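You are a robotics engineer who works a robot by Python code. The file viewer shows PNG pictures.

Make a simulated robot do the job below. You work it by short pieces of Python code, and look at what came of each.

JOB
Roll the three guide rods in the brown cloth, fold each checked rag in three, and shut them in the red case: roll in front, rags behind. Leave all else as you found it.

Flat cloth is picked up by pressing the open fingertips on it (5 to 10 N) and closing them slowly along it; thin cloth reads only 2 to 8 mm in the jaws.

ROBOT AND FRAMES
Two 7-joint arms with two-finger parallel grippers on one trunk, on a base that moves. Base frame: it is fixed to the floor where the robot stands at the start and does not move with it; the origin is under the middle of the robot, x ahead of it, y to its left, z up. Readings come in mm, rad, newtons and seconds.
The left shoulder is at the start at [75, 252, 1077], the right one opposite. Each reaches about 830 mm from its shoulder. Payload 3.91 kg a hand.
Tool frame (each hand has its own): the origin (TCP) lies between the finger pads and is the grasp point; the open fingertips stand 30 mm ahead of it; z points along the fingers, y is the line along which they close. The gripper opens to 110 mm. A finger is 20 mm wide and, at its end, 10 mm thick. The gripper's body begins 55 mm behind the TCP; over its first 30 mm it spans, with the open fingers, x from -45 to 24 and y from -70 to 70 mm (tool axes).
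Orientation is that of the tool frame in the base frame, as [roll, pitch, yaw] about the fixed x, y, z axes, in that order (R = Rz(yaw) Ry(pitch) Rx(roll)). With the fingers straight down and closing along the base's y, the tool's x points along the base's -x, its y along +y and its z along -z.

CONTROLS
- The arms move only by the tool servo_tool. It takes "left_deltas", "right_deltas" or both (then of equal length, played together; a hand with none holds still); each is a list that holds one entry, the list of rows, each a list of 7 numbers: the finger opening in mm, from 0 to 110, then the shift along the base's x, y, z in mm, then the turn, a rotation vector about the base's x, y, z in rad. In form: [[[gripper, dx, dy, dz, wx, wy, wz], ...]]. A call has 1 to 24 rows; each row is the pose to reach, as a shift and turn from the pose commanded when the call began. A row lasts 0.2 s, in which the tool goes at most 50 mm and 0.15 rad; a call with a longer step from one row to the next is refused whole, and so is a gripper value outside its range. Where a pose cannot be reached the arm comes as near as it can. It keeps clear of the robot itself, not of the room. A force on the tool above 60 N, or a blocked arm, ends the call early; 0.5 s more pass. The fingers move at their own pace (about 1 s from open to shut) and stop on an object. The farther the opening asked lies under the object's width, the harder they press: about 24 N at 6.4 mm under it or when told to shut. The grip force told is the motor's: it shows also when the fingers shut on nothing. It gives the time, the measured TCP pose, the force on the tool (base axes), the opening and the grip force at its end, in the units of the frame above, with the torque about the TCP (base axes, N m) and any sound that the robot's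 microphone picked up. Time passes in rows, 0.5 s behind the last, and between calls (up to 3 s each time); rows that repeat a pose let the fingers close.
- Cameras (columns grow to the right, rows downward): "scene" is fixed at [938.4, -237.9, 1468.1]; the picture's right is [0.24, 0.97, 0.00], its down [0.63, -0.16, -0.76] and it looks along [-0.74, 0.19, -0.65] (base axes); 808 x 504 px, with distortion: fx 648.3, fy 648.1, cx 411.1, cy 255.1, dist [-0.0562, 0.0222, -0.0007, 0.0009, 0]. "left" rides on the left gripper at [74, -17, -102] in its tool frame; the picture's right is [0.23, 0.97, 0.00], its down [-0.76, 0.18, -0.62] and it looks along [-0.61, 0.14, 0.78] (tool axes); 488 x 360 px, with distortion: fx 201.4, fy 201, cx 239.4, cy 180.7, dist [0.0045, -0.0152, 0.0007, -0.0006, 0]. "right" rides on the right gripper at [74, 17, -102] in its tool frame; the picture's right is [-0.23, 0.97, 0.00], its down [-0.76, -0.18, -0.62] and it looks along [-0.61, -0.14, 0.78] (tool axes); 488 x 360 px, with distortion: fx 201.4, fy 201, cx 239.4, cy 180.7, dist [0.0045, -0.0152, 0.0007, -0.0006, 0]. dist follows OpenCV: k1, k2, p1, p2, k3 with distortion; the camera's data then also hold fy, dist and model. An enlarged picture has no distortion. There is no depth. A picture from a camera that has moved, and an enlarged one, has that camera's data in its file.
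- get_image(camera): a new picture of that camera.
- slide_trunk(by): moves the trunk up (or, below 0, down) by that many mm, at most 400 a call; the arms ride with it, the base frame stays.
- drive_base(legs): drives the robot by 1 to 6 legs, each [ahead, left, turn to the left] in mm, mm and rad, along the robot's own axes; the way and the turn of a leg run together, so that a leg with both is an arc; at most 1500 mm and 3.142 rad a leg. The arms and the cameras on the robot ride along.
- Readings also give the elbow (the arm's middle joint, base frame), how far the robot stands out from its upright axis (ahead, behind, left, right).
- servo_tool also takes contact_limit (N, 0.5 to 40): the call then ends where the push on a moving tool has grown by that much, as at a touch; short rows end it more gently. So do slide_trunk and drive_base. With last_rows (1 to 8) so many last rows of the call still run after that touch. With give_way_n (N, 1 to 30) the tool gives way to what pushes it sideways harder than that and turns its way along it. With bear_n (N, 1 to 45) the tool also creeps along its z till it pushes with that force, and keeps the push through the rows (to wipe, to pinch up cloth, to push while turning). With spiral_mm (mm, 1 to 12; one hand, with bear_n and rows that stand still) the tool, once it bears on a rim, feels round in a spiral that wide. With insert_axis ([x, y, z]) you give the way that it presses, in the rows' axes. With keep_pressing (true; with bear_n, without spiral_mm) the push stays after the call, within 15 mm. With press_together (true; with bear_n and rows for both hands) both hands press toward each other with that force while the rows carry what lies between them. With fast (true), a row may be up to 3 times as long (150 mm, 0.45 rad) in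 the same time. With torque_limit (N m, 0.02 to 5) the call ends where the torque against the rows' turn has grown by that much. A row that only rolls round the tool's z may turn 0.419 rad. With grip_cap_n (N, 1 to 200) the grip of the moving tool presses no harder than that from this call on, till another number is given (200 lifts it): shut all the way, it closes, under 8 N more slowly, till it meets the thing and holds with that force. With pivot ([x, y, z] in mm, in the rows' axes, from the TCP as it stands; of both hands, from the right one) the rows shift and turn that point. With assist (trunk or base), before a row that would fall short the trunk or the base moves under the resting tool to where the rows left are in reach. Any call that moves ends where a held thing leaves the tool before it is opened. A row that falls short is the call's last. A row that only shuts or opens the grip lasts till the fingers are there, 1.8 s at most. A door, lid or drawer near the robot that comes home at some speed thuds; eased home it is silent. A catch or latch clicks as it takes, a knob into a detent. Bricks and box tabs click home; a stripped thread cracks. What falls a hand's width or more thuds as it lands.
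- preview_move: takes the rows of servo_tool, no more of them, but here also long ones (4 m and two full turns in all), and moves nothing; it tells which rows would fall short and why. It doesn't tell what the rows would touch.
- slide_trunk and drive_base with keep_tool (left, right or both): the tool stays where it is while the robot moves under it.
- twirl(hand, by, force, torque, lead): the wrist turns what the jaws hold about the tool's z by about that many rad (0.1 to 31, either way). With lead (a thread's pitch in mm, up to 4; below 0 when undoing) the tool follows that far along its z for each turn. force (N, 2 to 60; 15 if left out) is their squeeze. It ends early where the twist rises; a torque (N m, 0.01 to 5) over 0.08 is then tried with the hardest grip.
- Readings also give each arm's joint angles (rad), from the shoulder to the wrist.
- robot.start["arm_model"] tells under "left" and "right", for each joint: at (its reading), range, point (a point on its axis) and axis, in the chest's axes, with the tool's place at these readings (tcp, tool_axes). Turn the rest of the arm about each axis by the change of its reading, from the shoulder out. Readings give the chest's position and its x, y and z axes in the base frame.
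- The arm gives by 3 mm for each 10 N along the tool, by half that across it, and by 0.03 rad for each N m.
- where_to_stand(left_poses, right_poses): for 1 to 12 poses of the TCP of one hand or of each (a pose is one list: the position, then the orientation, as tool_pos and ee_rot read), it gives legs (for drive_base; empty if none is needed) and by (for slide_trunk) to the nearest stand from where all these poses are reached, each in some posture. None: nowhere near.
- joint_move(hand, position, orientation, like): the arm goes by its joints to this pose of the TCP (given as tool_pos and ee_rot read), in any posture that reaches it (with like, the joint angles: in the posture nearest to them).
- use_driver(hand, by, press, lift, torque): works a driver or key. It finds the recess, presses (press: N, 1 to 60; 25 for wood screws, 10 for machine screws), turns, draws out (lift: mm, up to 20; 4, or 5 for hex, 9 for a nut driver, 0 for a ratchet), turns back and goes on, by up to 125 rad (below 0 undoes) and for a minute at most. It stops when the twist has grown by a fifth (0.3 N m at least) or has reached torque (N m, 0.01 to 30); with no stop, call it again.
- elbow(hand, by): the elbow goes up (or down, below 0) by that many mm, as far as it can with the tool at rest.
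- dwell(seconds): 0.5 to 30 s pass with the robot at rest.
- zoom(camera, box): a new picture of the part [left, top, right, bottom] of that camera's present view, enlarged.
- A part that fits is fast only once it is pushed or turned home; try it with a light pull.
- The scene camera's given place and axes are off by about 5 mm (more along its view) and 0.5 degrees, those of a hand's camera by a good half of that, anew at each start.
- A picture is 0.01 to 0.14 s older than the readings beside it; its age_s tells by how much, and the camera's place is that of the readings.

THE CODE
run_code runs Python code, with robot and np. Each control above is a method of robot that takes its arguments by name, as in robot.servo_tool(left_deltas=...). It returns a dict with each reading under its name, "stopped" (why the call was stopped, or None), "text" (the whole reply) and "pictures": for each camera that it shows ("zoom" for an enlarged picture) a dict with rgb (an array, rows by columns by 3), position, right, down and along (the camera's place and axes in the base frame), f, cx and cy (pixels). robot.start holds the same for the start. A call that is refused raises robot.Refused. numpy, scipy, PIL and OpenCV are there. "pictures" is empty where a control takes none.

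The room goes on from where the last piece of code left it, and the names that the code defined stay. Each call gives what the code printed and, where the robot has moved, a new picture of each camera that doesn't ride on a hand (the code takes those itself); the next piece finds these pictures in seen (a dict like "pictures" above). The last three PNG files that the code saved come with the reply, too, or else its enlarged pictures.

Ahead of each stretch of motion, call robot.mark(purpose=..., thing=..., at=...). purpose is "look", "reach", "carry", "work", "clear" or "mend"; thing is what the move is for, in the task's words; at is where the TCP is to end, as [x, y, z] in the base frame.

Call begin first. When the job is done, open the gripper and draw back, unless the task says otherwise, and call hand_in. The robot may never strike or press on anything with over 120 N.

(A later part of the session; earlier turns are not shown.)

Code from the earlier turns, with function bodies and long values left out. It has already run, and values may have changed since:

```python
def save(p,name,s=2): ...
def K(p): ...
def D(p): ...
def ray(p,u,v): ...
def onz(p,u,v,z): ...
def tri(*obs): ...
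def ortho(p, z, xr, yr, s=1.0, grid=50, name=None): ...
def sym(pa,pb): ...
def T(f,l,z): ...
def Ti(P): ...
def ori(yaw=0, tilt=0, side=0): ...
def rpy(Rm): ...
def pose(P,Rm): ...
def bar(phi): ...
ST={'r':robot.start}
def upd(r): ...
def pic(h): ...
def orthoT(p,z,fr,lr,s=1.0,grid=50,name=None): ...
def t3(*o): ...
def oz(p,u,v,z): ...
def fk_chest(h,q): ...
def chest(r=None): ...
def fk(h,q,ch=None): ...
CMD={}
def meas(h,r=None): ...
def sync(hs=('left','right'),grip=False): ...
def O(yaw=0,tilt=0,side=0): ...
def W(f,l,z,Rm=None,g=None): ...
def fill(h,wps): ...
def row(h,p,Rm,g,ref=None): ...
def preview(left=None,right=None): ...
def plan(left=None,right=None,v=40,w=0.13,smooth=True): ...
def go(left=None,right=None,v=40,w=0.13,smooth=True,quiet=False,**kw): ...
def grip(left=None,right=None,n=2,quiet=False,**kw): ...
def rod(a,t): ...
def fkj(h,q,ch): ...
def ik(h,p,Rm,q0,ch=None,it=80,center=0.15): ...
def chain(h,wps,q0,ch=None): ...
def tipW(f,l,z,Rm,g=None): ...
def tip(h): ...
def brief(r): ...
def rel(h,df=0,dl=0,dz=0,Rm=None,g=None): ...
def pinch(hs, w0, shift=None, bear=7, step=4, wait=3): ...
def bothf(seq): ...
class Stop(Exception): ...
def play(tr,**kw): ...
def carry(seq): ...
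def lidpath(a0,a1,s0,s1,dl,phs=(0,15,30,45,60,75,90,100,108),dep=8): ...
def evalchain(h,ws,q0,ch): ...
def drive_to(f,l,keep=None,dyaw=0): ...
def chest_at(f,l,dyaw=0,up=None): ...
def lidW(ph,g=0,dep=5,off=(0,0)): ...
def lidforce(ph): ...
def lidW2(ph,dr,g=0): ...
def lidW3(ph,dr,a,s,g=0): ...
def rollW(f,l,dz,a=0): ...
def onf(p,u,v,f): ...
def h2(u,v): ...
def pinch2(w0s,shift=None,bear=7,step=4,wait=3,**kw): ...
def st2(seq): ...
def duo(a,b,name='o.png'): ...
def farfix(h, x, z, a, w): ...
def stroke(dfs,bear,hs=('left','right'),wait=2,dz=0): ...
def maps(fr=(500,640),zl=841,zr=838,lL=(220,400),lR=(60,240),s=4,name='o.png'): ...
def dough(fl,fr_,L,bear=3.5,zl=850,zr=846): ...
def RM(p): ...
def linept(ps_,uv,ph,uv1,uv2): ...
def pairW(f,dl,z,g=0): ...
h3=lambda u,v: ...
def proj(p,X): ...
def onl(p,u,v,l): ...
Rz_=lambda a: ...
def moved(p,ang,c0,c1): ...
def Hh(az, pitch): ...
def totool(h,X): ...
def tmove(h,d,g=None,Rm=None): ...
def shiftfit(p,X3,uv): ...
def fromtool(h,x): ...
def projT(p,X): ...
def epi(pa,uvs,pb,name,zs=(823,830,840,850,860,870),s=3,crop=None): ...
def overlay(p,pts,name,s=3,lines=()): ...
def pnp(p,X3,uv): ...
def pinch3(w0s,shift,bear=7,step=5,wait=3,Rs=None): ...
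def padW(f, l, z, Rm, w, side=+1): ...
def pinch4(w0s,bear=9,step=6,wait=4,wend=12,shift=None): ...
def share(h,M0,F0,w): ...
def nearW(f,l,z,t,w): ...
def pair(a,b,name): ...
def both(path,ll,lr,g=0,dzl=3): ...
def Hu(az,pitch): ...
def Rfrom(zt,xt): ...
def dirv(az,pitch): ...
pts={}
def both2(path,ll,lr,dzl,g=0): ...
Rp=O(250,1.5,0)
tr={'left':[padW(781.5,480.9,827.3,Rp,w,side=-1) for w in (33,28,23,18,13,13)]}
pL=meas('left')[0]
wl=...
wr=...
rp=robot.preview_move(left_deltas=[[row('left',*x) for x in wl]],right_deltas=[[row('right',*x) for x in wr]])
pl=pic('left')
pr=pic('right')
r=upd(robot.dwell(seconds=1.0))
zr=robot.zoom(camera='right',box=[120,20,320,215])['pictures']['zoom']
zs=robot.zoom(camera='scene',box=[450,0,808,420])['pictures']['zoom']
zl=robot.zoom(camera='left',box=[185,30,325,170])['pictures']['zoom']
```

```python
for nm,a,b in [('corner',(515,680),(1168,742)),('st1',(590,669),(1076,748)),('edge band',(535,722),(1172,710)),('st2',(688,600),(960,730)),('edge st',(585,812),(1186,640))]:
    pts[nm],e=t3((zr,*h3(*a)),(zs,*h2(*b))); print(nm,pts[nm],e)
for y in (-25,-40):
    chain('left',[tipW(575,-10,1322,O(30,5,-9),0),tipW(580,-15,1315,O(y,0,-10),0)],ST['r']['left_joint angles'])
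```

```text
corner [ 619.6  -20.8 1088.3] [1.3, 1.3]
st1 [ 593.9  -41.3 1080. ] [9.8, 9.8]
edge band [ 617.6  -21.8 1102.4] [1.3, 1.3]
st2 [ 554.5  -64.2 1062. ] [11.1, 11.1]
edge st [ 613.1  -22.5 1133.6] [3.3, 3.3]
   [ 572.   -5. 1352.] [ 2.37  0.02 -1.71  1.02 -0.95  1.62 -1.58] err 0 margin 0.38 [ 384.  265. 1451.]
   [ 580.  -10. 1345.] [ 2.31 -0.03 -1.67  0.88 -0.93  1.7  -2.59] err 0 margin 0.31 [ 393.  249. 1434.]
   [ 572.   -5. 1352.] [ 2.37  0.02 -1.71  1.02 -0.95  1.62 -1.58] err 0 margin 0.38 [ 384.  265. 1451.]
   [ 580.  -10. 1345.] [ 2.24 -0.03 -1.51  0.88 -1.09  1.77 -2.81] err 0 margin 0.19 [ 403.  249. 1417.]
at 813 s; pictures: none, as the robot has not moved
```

```python
robot.mark(purpose='reach',thing='second corner of the green checked rag',at=T(535,-65,1100).tolist())
RLh=O(-30,0,-10)
wl=[tipW(575,-12,1322,O(28,5,-9),0),tipW(585,-20,1316,RLh,0)]
wr=[tipW(520,-185,1085,Hu(88,12),32),tipW(538,-150,1105,Hu(88,10),32)]
rp=robot.preview_move(left_deltas=[[row('left',*x) for x in wl]],right_deltas=[[row('right',*x) for x in wr]]); print(rp['text'])
assert 'every row is in reach' in rp['text']
r=go(left=wl,right=wr,w=0.11)
r=upd(robot.dwell(seconds=1.5))
zr=robot.zoom(camera='right',box=[150,50,330,215])['pictures']['zoom']; save(zr,'z.png',3)
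zs=robot.zoom(camera='scene',box=[450,60,808,380])['pictures']['zoom']; save(zs,'s.png',2)
zl=robot.zoom(camera='left',box=[185,30,325,170])['pictures']['zoom']; save(zl,'l.png',2)
```

```text
every row is in reach
t=817.0 left: T[ 585.4  -14.4 1345.8] tip[ 585.4  -19.7 1316.3] w=2.4 g=24.5 F=[-0.8  0.5  1.2] q=[2.13, -0.08, -1.26, 0.82, -1.34, 1.88, -2.62] el=[ 414.  234. 1391.]
   right: T[ 537.5 -179.6 1110.4] tip[ 538.4 -150.1 1105.2] w=32.9 g=0.0 F=[-0.1 -0.2 -0.1] q=[0.97, 1.09, -0.91, 1.74, 2.6, -1.02, -1.44] el=[ 252. -498. 1146.]
at 819 s; pictures: scene, z.png, s.png, l.png
```

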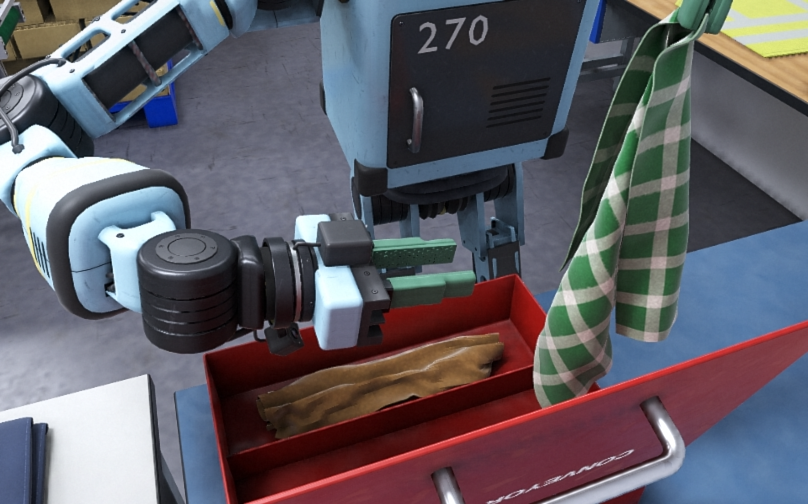

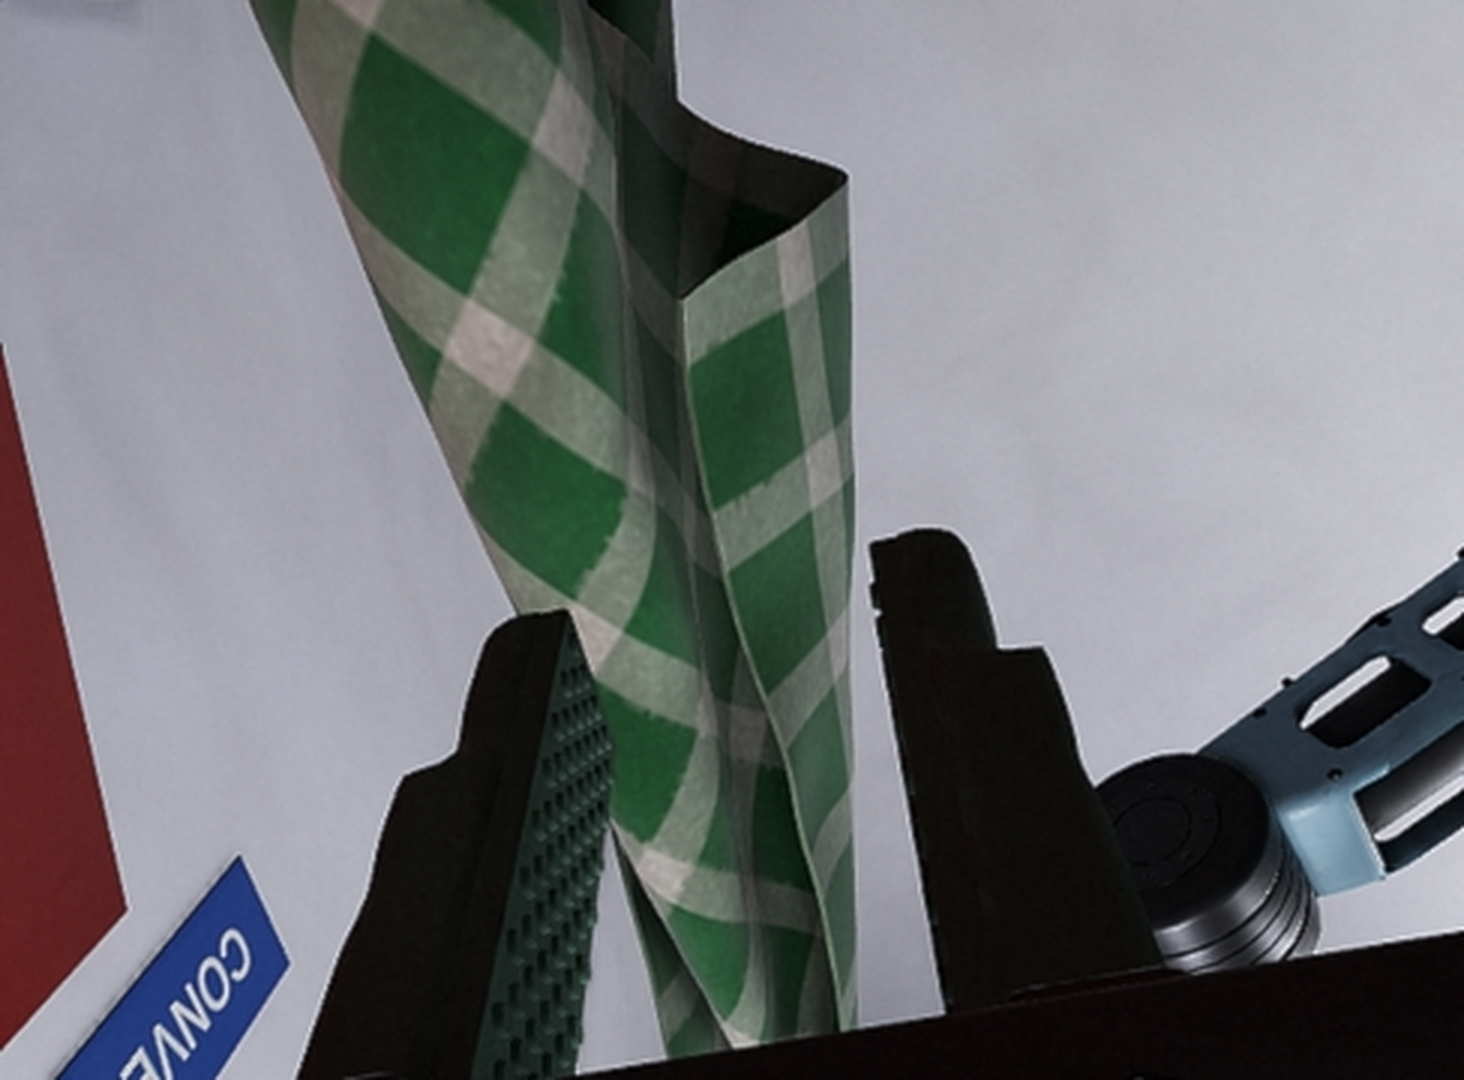

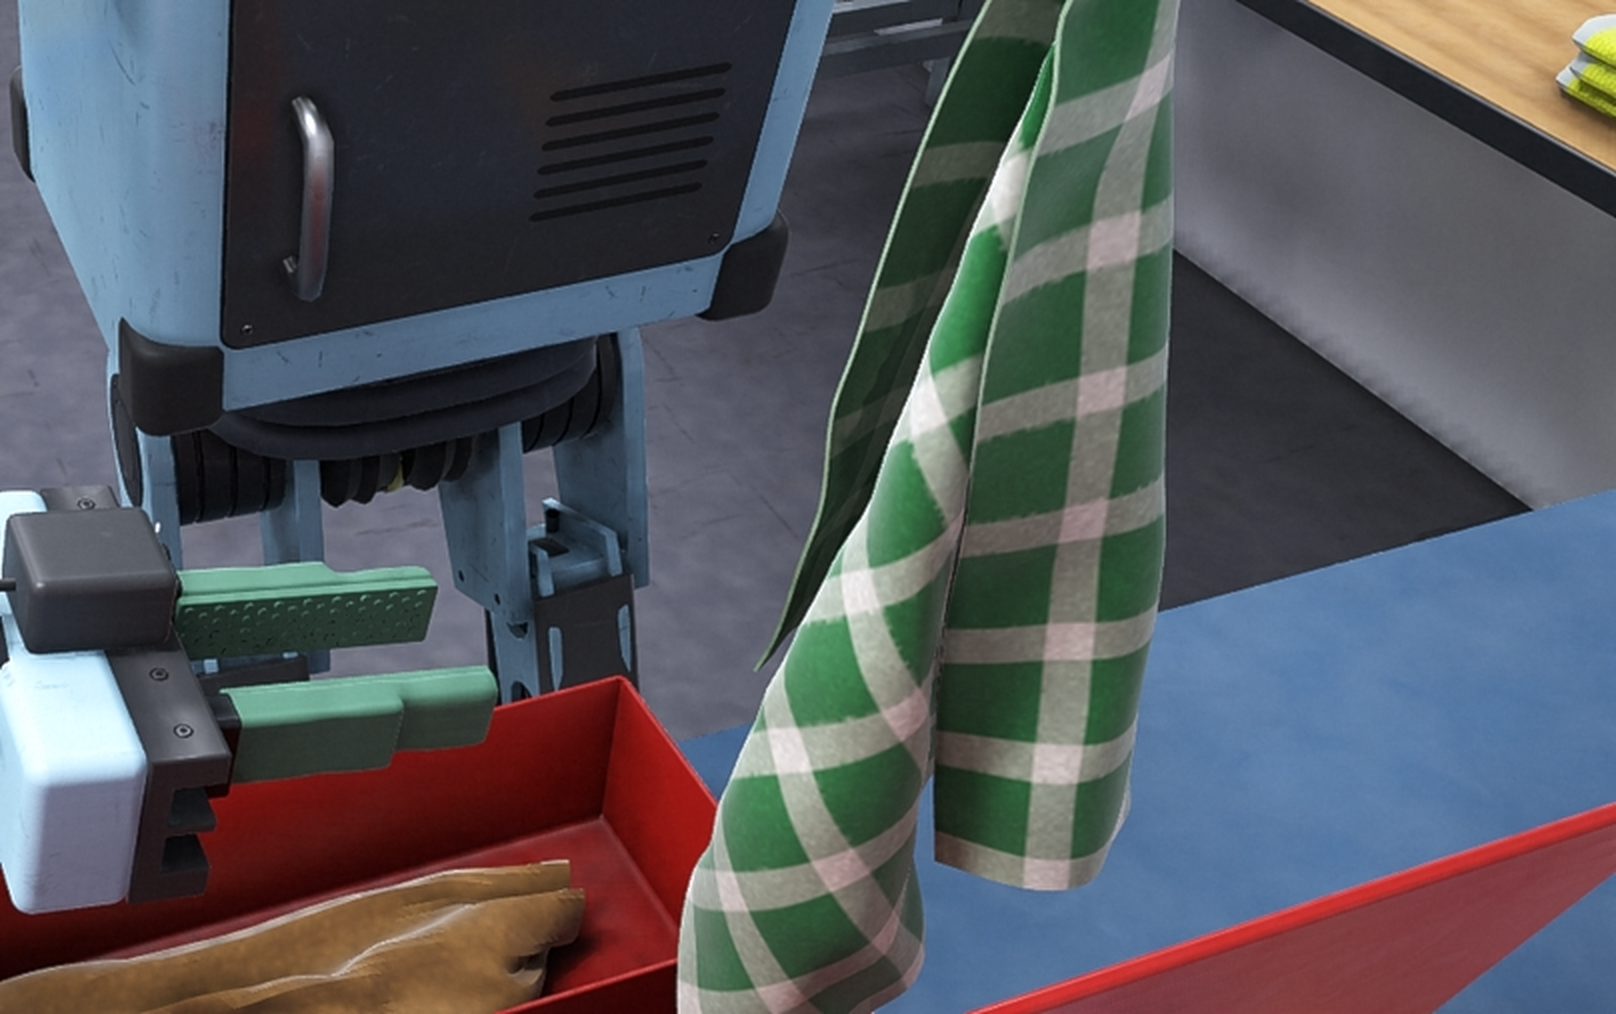

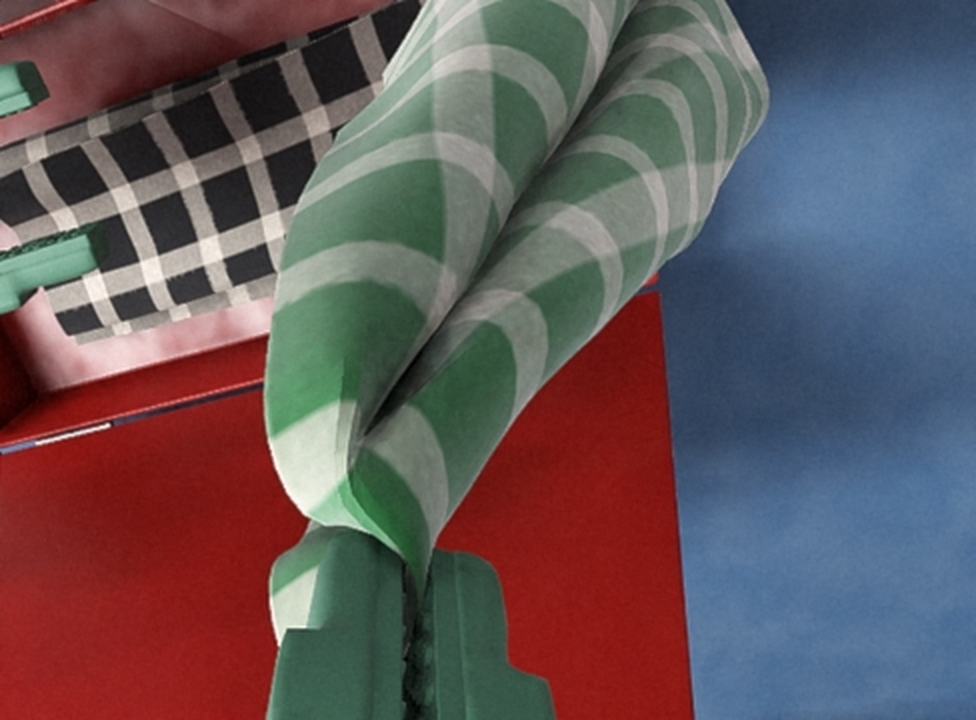

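```python
C,e=t3((zr,*h3(683,297)),(zs,*h2(757,670))); print(C,e)
for z in (C[2]-4,C[2]-8,C[2]-12): print(z,'st1',oz(zr,*h3(792,228),z),'fold',oz(zr,*h3(847,178),z))
print('edge',t3((zr,*h3(722,540)),(zs,*h2(808,545))),t3((zr,*h3(778,720)),(zs,*h2(830,430))))
print('lobe',t3((zr,*h3(480,345)),(zs,*h2(787,750))), t3((zr,*h3(600,640)),(zs,*h2(860,590))))
zs2=robot.zoom(camera='scene',box=[545,170,645,290])['pictures']['zoom']; save(zs2,'s.png',2)
```

```text
[ 545.2  -57.1 1075.3] [0.3, 0.3]
1071.3 st1 [ 527.2  -13.3 1071.3] fold [ 514.5  169.  1071.3]
1067.3 st1 [ 524.5  -85.8 1067.3] fold [ 515.1   49.1 1067.3]
1063.3 st1 [ 521.8 -158.4 1063.3] fold [ 515.7  -70.8 1063.3]
edge (array([ 547.9,  -49.4, 1119.7]), [1.9, 1.9]) (array([ 545.7,  -48.6, 1157.6]), [1.4, 1.4])
lobe (array([ 578.1,  -66.3, 1074.9]), [1.1, 1.1]) (array([ 576.8,  -54.1, 1130.7]), [0.8, 0.8])
at 819 s; pictures: s.png
```

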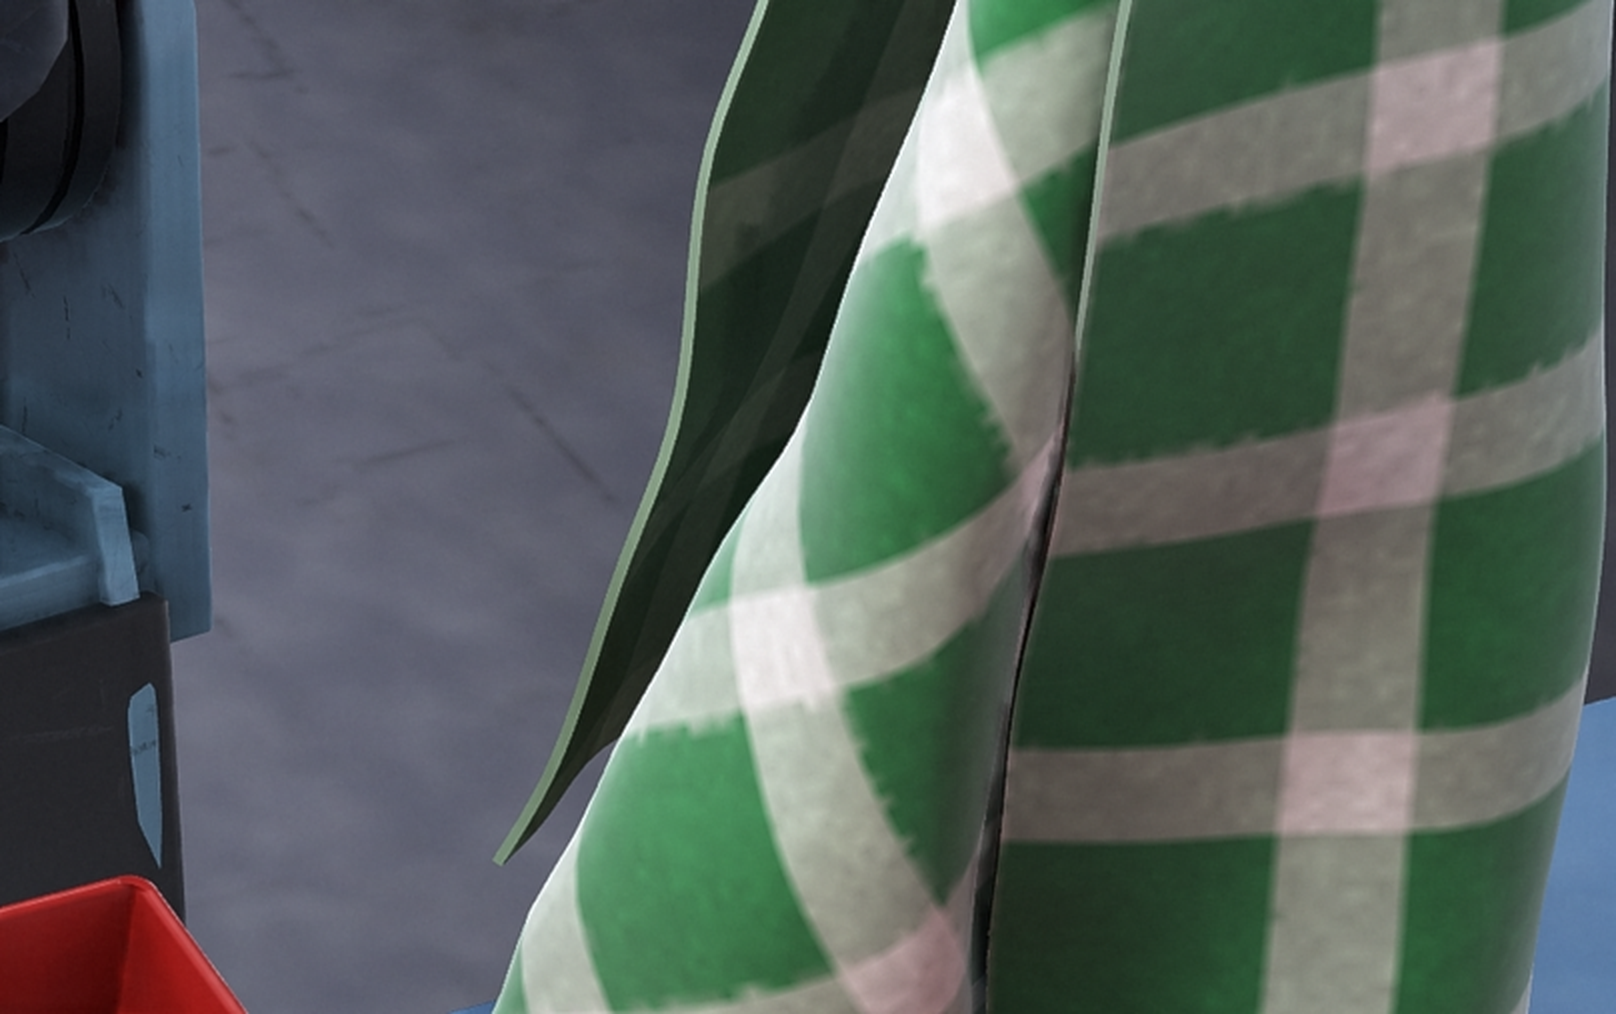

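```python
Rg=Hu(103,8)
wr=[padW(556,-80,1099,Rg,36),padW(543.5,-25,1093,Rg,36)]
rp=robot.preview_move(right_deltas=[[row('right',*x) for x in wr]]); print(rp['text'])
assert 'every row is in reach' in rp['text']
r=go(right=wr,v=[22,11],w=0.1)
zr=robot.zoom(camera='right',box=[180,70,320,200])['pictures']['zoom']; save(zr,'z.png',2)
zs=robot.zoom(camera='scene',box=[500,190,660,310])['pictures']['zoom']; save(zs,'s.png',1)
```

```text
every row is in reach
t=821.2 left: T[ 585.3  -14.2 1345.6] tip[ 585.3  -19.5 1316.1] w=2.4 g=24.1 F=[-1.1  0.4  1.1] q=[2.13, -0.08, -1.26, 0.82, -1.34, 1.88, -2.62] el=[ 414.  234. 1391.]
   right: T[ 533.   -57.8 1097.1] tip[ 526.3  -28.9 1092.9] w=35.9 g=0.0 F=[ 0.3 -0.4 -0.1] q=[1.07, 0.76, -1.01, 1.64, 2.48, -1.1, -1.39] el=[ 327. -424. 1108.]
at 822 s; pictures: scene, z.png, s.png
```

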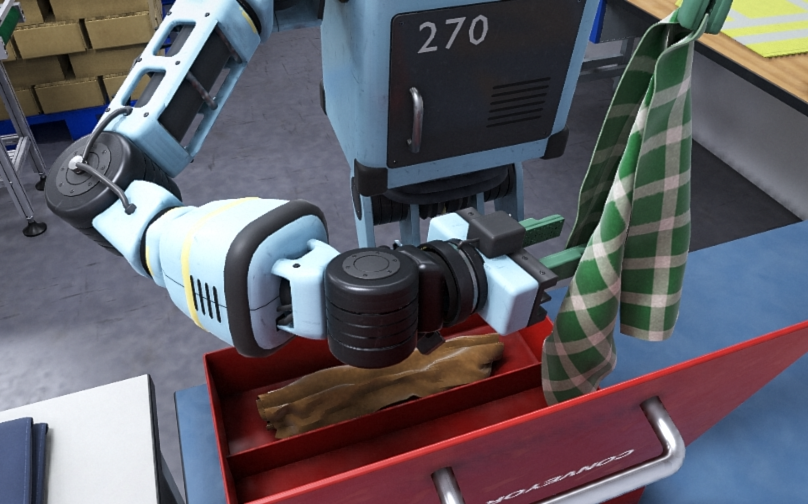

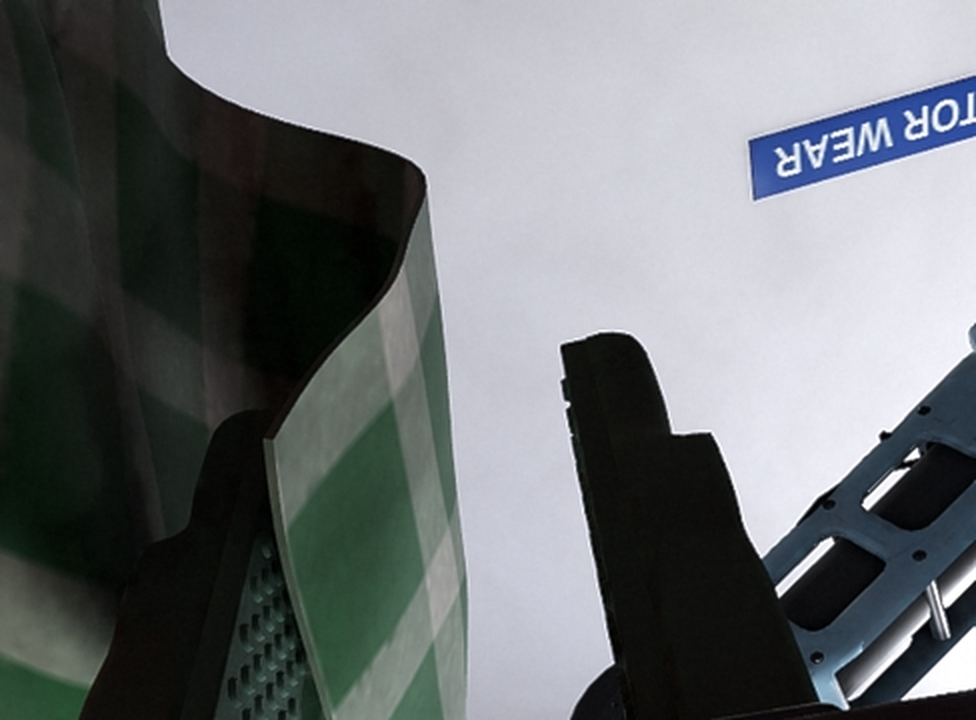

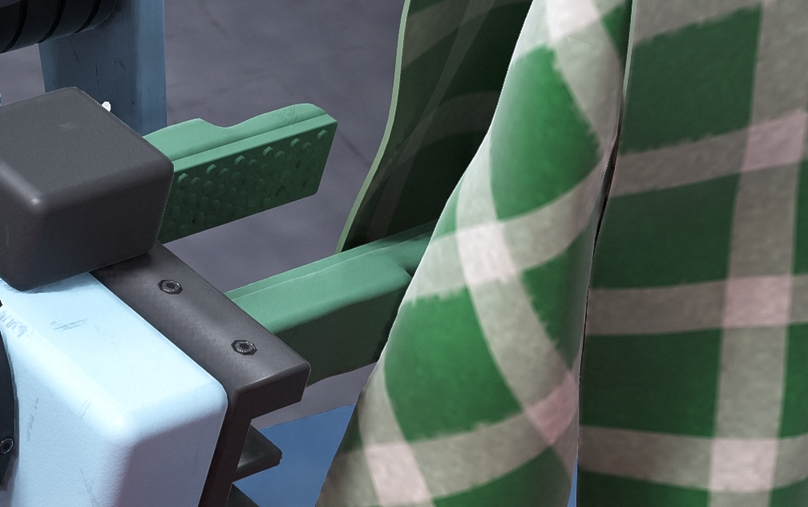

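```python
pR=CMD['right'][0]+T(5,3,0)
r=play({'right':[(pR,Rg,0.0)]*2},grip_cap_n=30); brief(r)
assert r['right_grasp_force']>12
robot.mark(purpose='work',thing='green checked rag (spread between both hands)',at=T(600,-301,1205).tolist())
wl=[tipW(588,-35,1285,O(20,5,-8),0),tipW(598,-58,1225,O(68,10,-3),0),tipW(608,-69,1178,O(90,15,0),0)]
wr=[tipW(553,-130,1100,O(96,3,62),0),tipW(585,-245,1125,O(90,8,32),0),tipW(608,-300,1175,O(90,15,0),0)]
rp=robot.preview_move(left_deltas=[[row('left',*x) for x in wl]],right_deltas=[[row('right',*x) for x in wr]]); print(rp['text'])
assert 'every row is in reach' in rp['text']
r=go(left=wl,right=wr,v=26,w=0.12)
r=upd(robot.dwell(seconds=0.6))
pl=pic('left'); pr=pic('right'); pair(pl,pr,'d.png')
zs=robot.zoom(camera='scene',box=[220,150,700,450])['pictures']['zoom']; save(zs,'s.png',2)
```

```text
t=823.3 left: T[ 585.6  -14.1 1345.5] tip[ 585.5  -19.4 1316. ] w=2.4 g=24.1 F=[-0.9  0.5  1.2] q=[2.13, -0.08, -1.26, 0.82, -1.34, 1.88, -2.62] el=[ 414.  234. 1391.]
   right: T[ 537.5  -55.  1097.2] tip[ 530.8  -26.  1093. ] w=1.9 g=24.6 F=[ 0.2 -0.4  0.1] q=[1.08, 0.74, -1.01, 1.62, 2.47, -1.1, -1.39] el=[ 331. -420. 1107.]
every row is in reach
t=828.7 left: T[ 601.   -67.9 1207. ] tip[ 608.8  -67.7 1178. ] w=2.4 g=24.2 F=[-0.7  0.6  1.8] q=[2.03, -0.15, -1.56, 1.07, -1.54, 1.6, -0.35] el=[ 425.  209. 1348.]
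   right: T[ 600.7 -299.4 1203.9] tip[ 608.4 -299.5 1174.9] w=1.9 g=24.5 F=[ 0.3 -0.  -0.3] q=[1.8, 0.97, -1.26, 1.7, 1.48, -1.74, -0.86] el=[ 322. -473. 1277.]
at 831 s; pictures: scene, d.png, s.png
```

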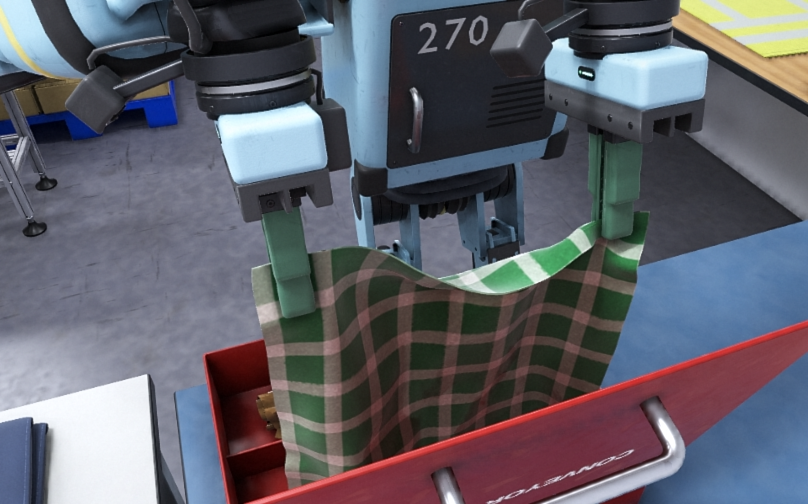

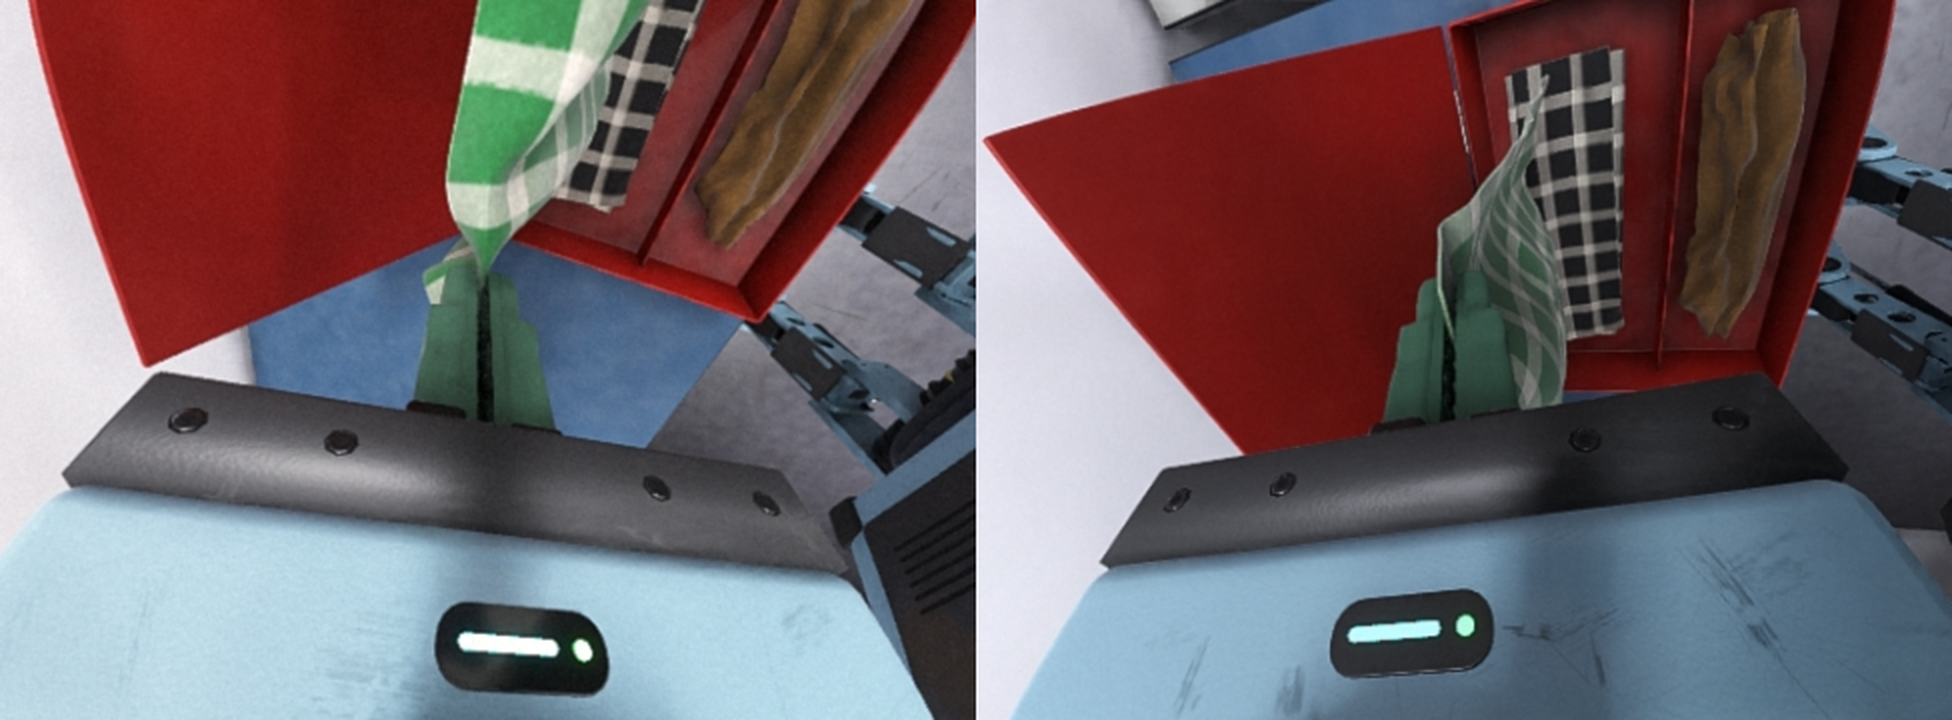

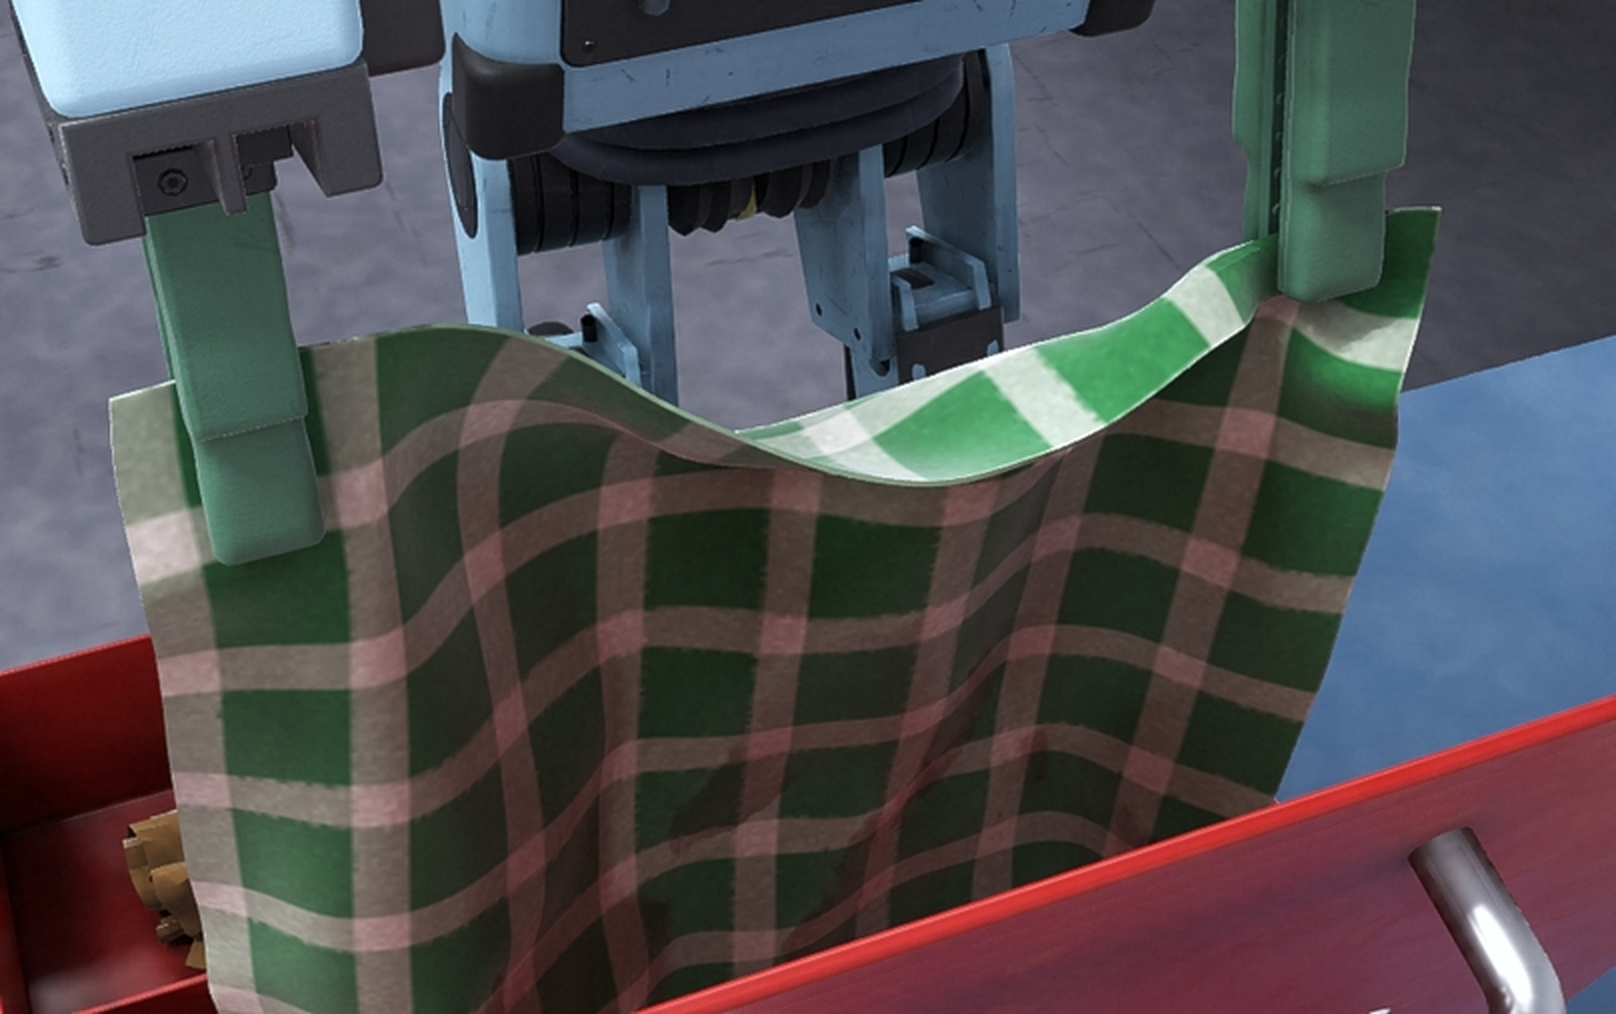

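```python
r=go(left=[tipW(612,-57,1174,O(90,17,-4),0)],right=[tipW(612,-313,1171,O(90,17,0),0)],v=3,contact_limit=2.0)
CMD['left']=(CMD['left'][0],CMD['left'][1],0.0); CMD['right']=(CMD['right'][0],CMD['right'][1],0.0)
print('dist',np.linalg.norm(tip('left')-tip('right')),r['stopped'])
pl=pic('left'); pr=pic('right'); pair(pl,pr,'d.png')
zs=robot.zoom(camera='scene',box=[220,150,700,450])['pictures']['zoom']; save(zs,'s.png',2)
zr=robot.zoom(camera='right',box=[200,15,360,215])['pictures']['zoom']; save(zr,'z.png',3)
```

```text
t=833.0 left: T[ 604.2  -54.4 1203.1] tip[ 612.9  -56.5 1174.5] w=2.4 g=23.5 F=[-1.2 -0.7  1.7] q=[2.01, -0.05, -1.55, 1.2, -1.57, 1.52, -0.3] el=[ 433.  242. 1344.]
   right: T[ 603.2 -312.9 1199.8] tip[ 612.  -312.8 1171.1] w=1.9 g=23.9 F=[-0.2  0.7 -0.7] q=[1.78, 1.01, -1.25, 1.72, 1.46, -1.7, -0.89] el=[ 312. -481. 1273.]
dist 256.31465764888264 None
at 834 s; pictures: scene, d.png, s.png, z.png
```

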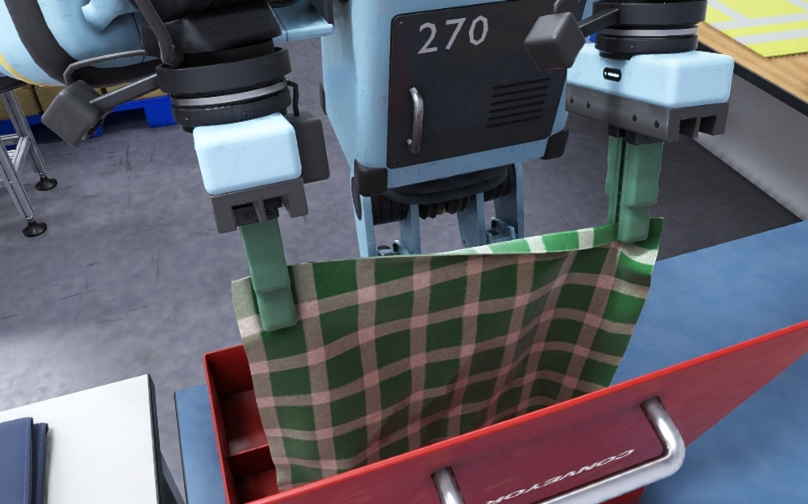

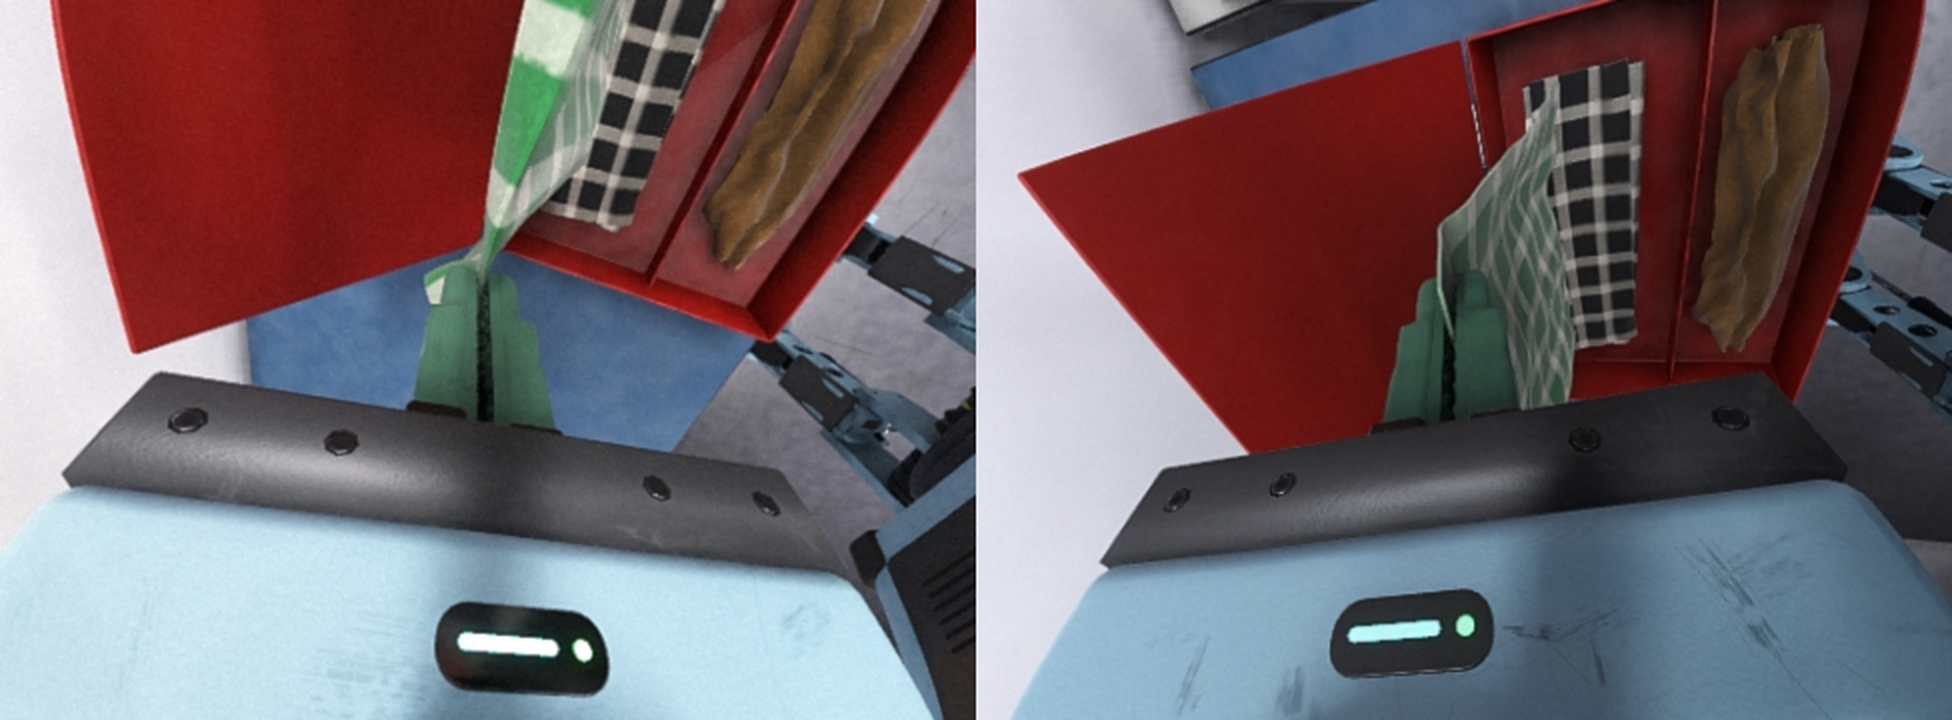

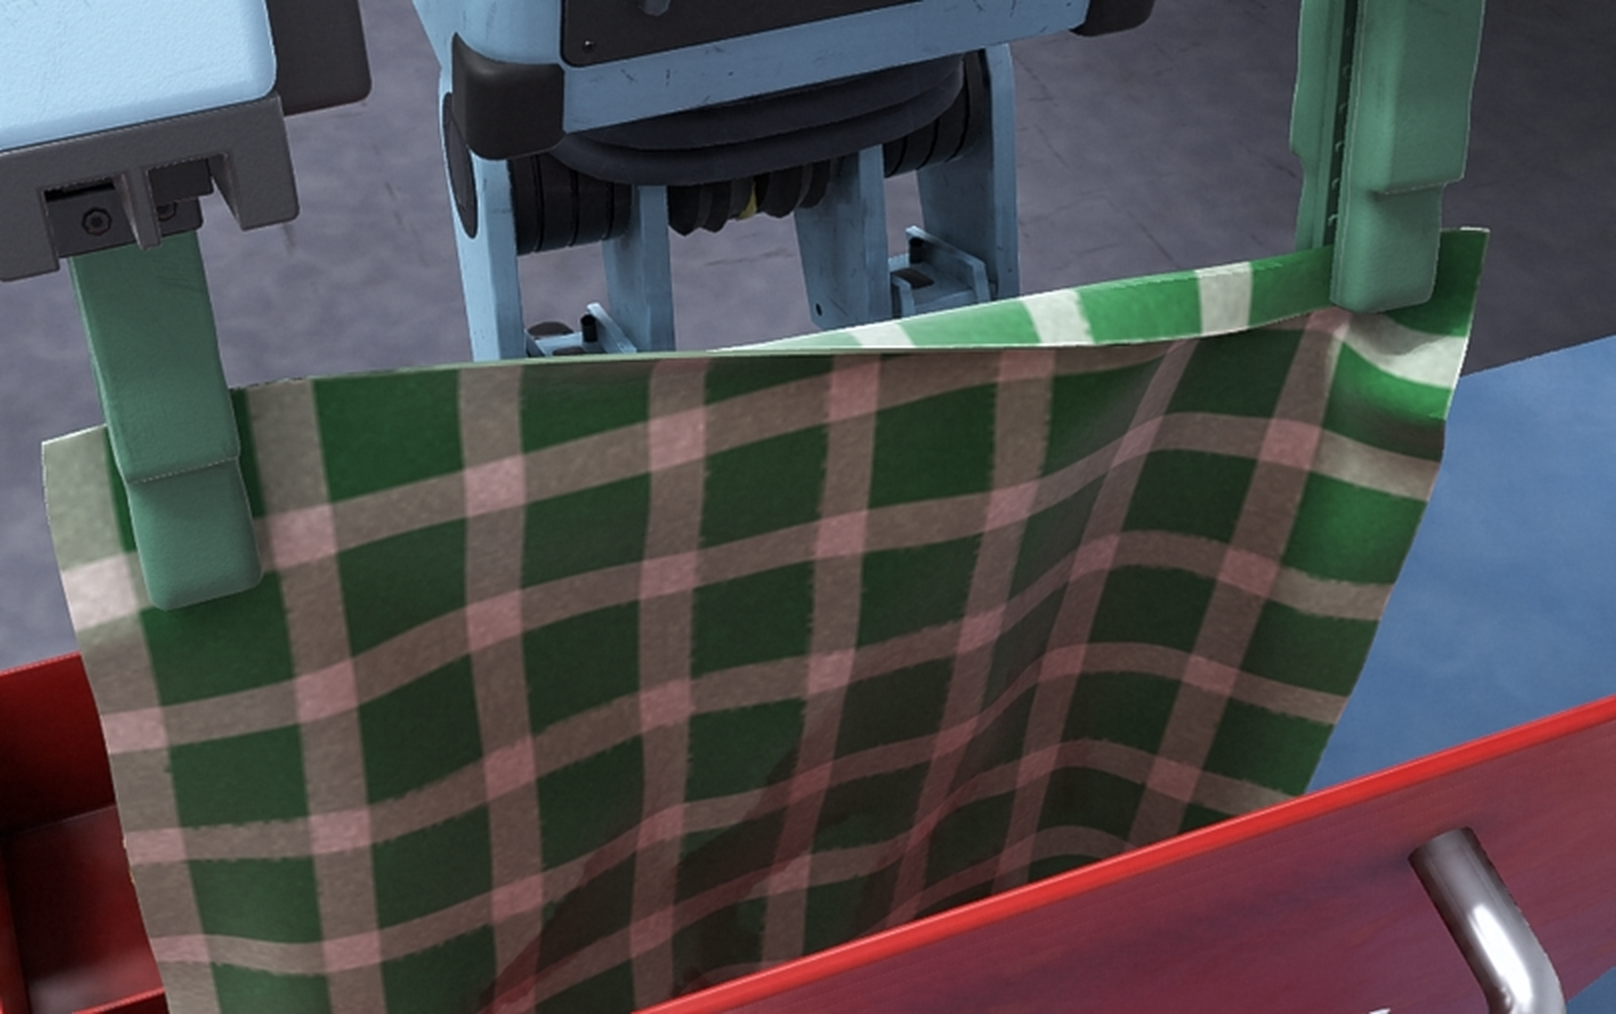

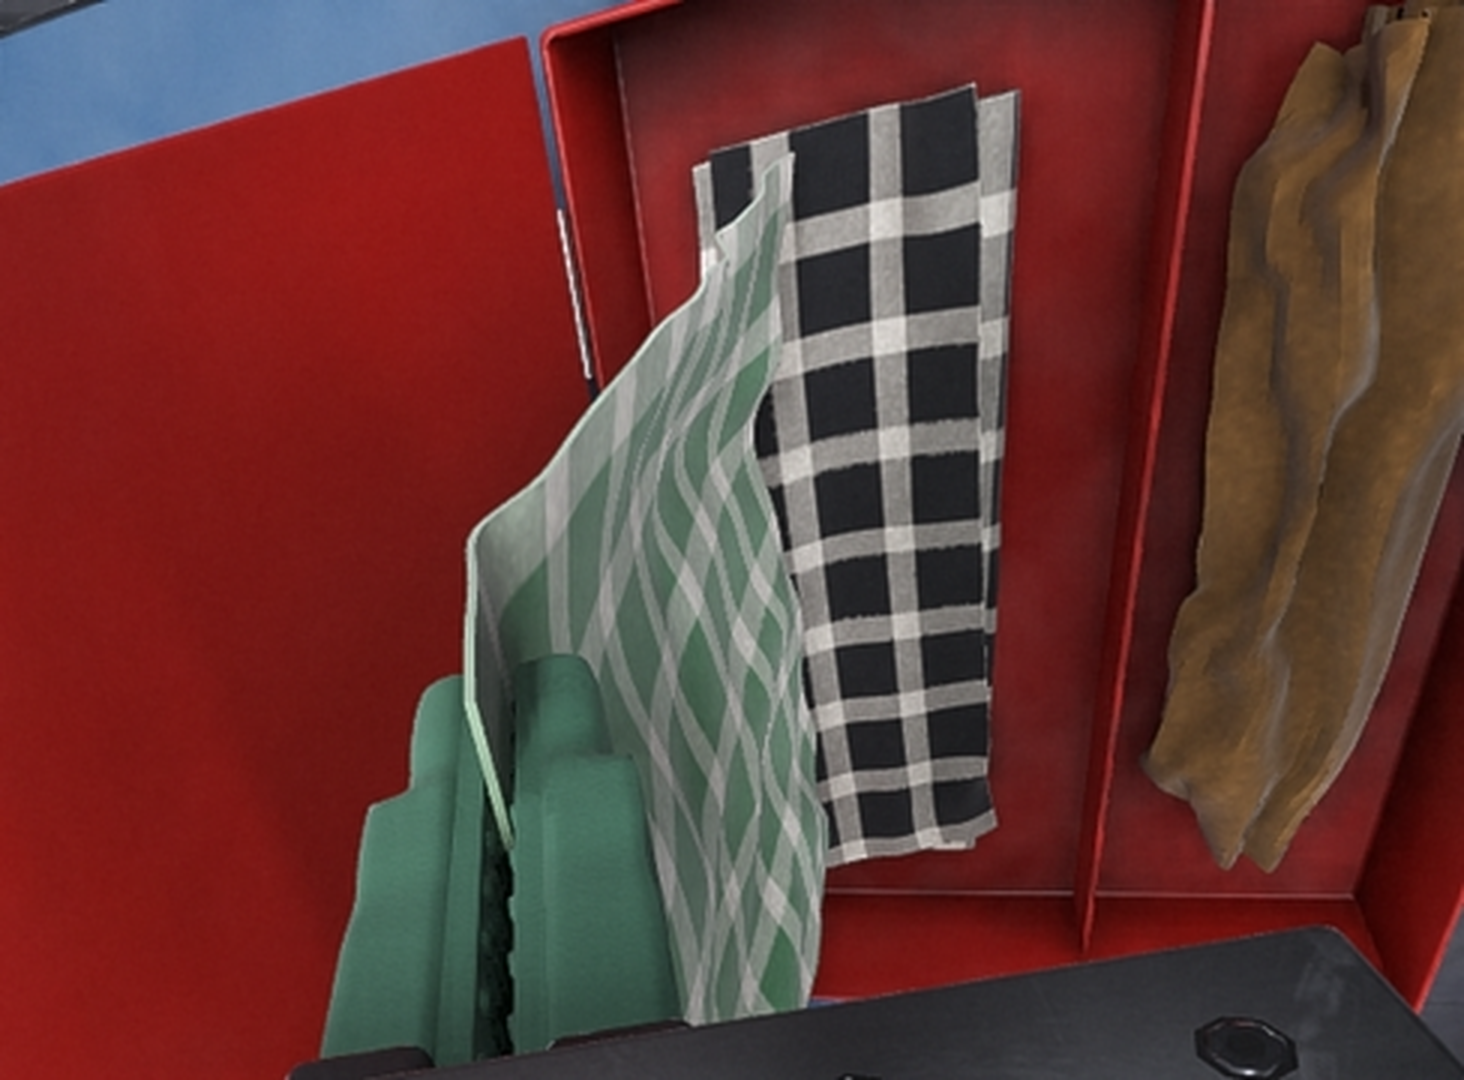

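```python
ps=pic('scene')
for f in (590,605,620,635): print(f,onf(ps,617,333,f),onf(ps,621,300,f),onf(ps,645,93,f))
for nm,px in [('R top',(42,442)),('R st1',(75,600)),('R st2',(105,733)),('R st3',(125,847)),('R st4',(152,950)),('L top',(1490,230)),('L st1',(1462,362)),('L st2',(1434,482)),('L st3',(1385,603)),('L st4',(1343,710))]:
    print(nm,onf(zs,*h2(*px),617))
zr2=robot.zoom(camera='right',box=[250,35,320,125])['pictures']['zoom']; save(zr2,'z.png',3)
zl2=robot.zoom(camera='left',box=[200,0,340,160])['pictures']['zoom']; save(zl2,'l.png',3)
```

```text
590 [ 590.   -12.2 1022.9] [ 590.   -19.2 1068.3] [ 590.   -50.2 1271.9]
605 [ 605.   -27.3 1043.9] [ 605.   -33.9 1087.1] [ 605.   -63.5 1281.1]
620 [ 620.   -42.4 1064.8] [ 620.   -48.7 1105.9] [ 620.   -76.8 1290.4]
635 [ 635.   -57.5 1085.7] [ 635.   -63.5 1124.7] [ 635.   -90.1 1299.6]
R top [ 617.  -336.7 1215.3]
R st1 [ 617.  -337.7 1175.9]
R st2 [ 617.  -338.3 1138.3]
R st3 [ 617.  -339.9 1102.6]
R st4 [ 617.  -339.8 1066. ]
L top [ 617.   -27.4 1180.6]
L st1 [ 617.   -23.1 1140.9]
L st2 [ 617.   -19.6 1101. ]
L st3 [ 617.   -22.6 1058.9]
L st4 [ 617.   -25.1 1017.7]
at 834 s; pictures: z.png, l.png
```

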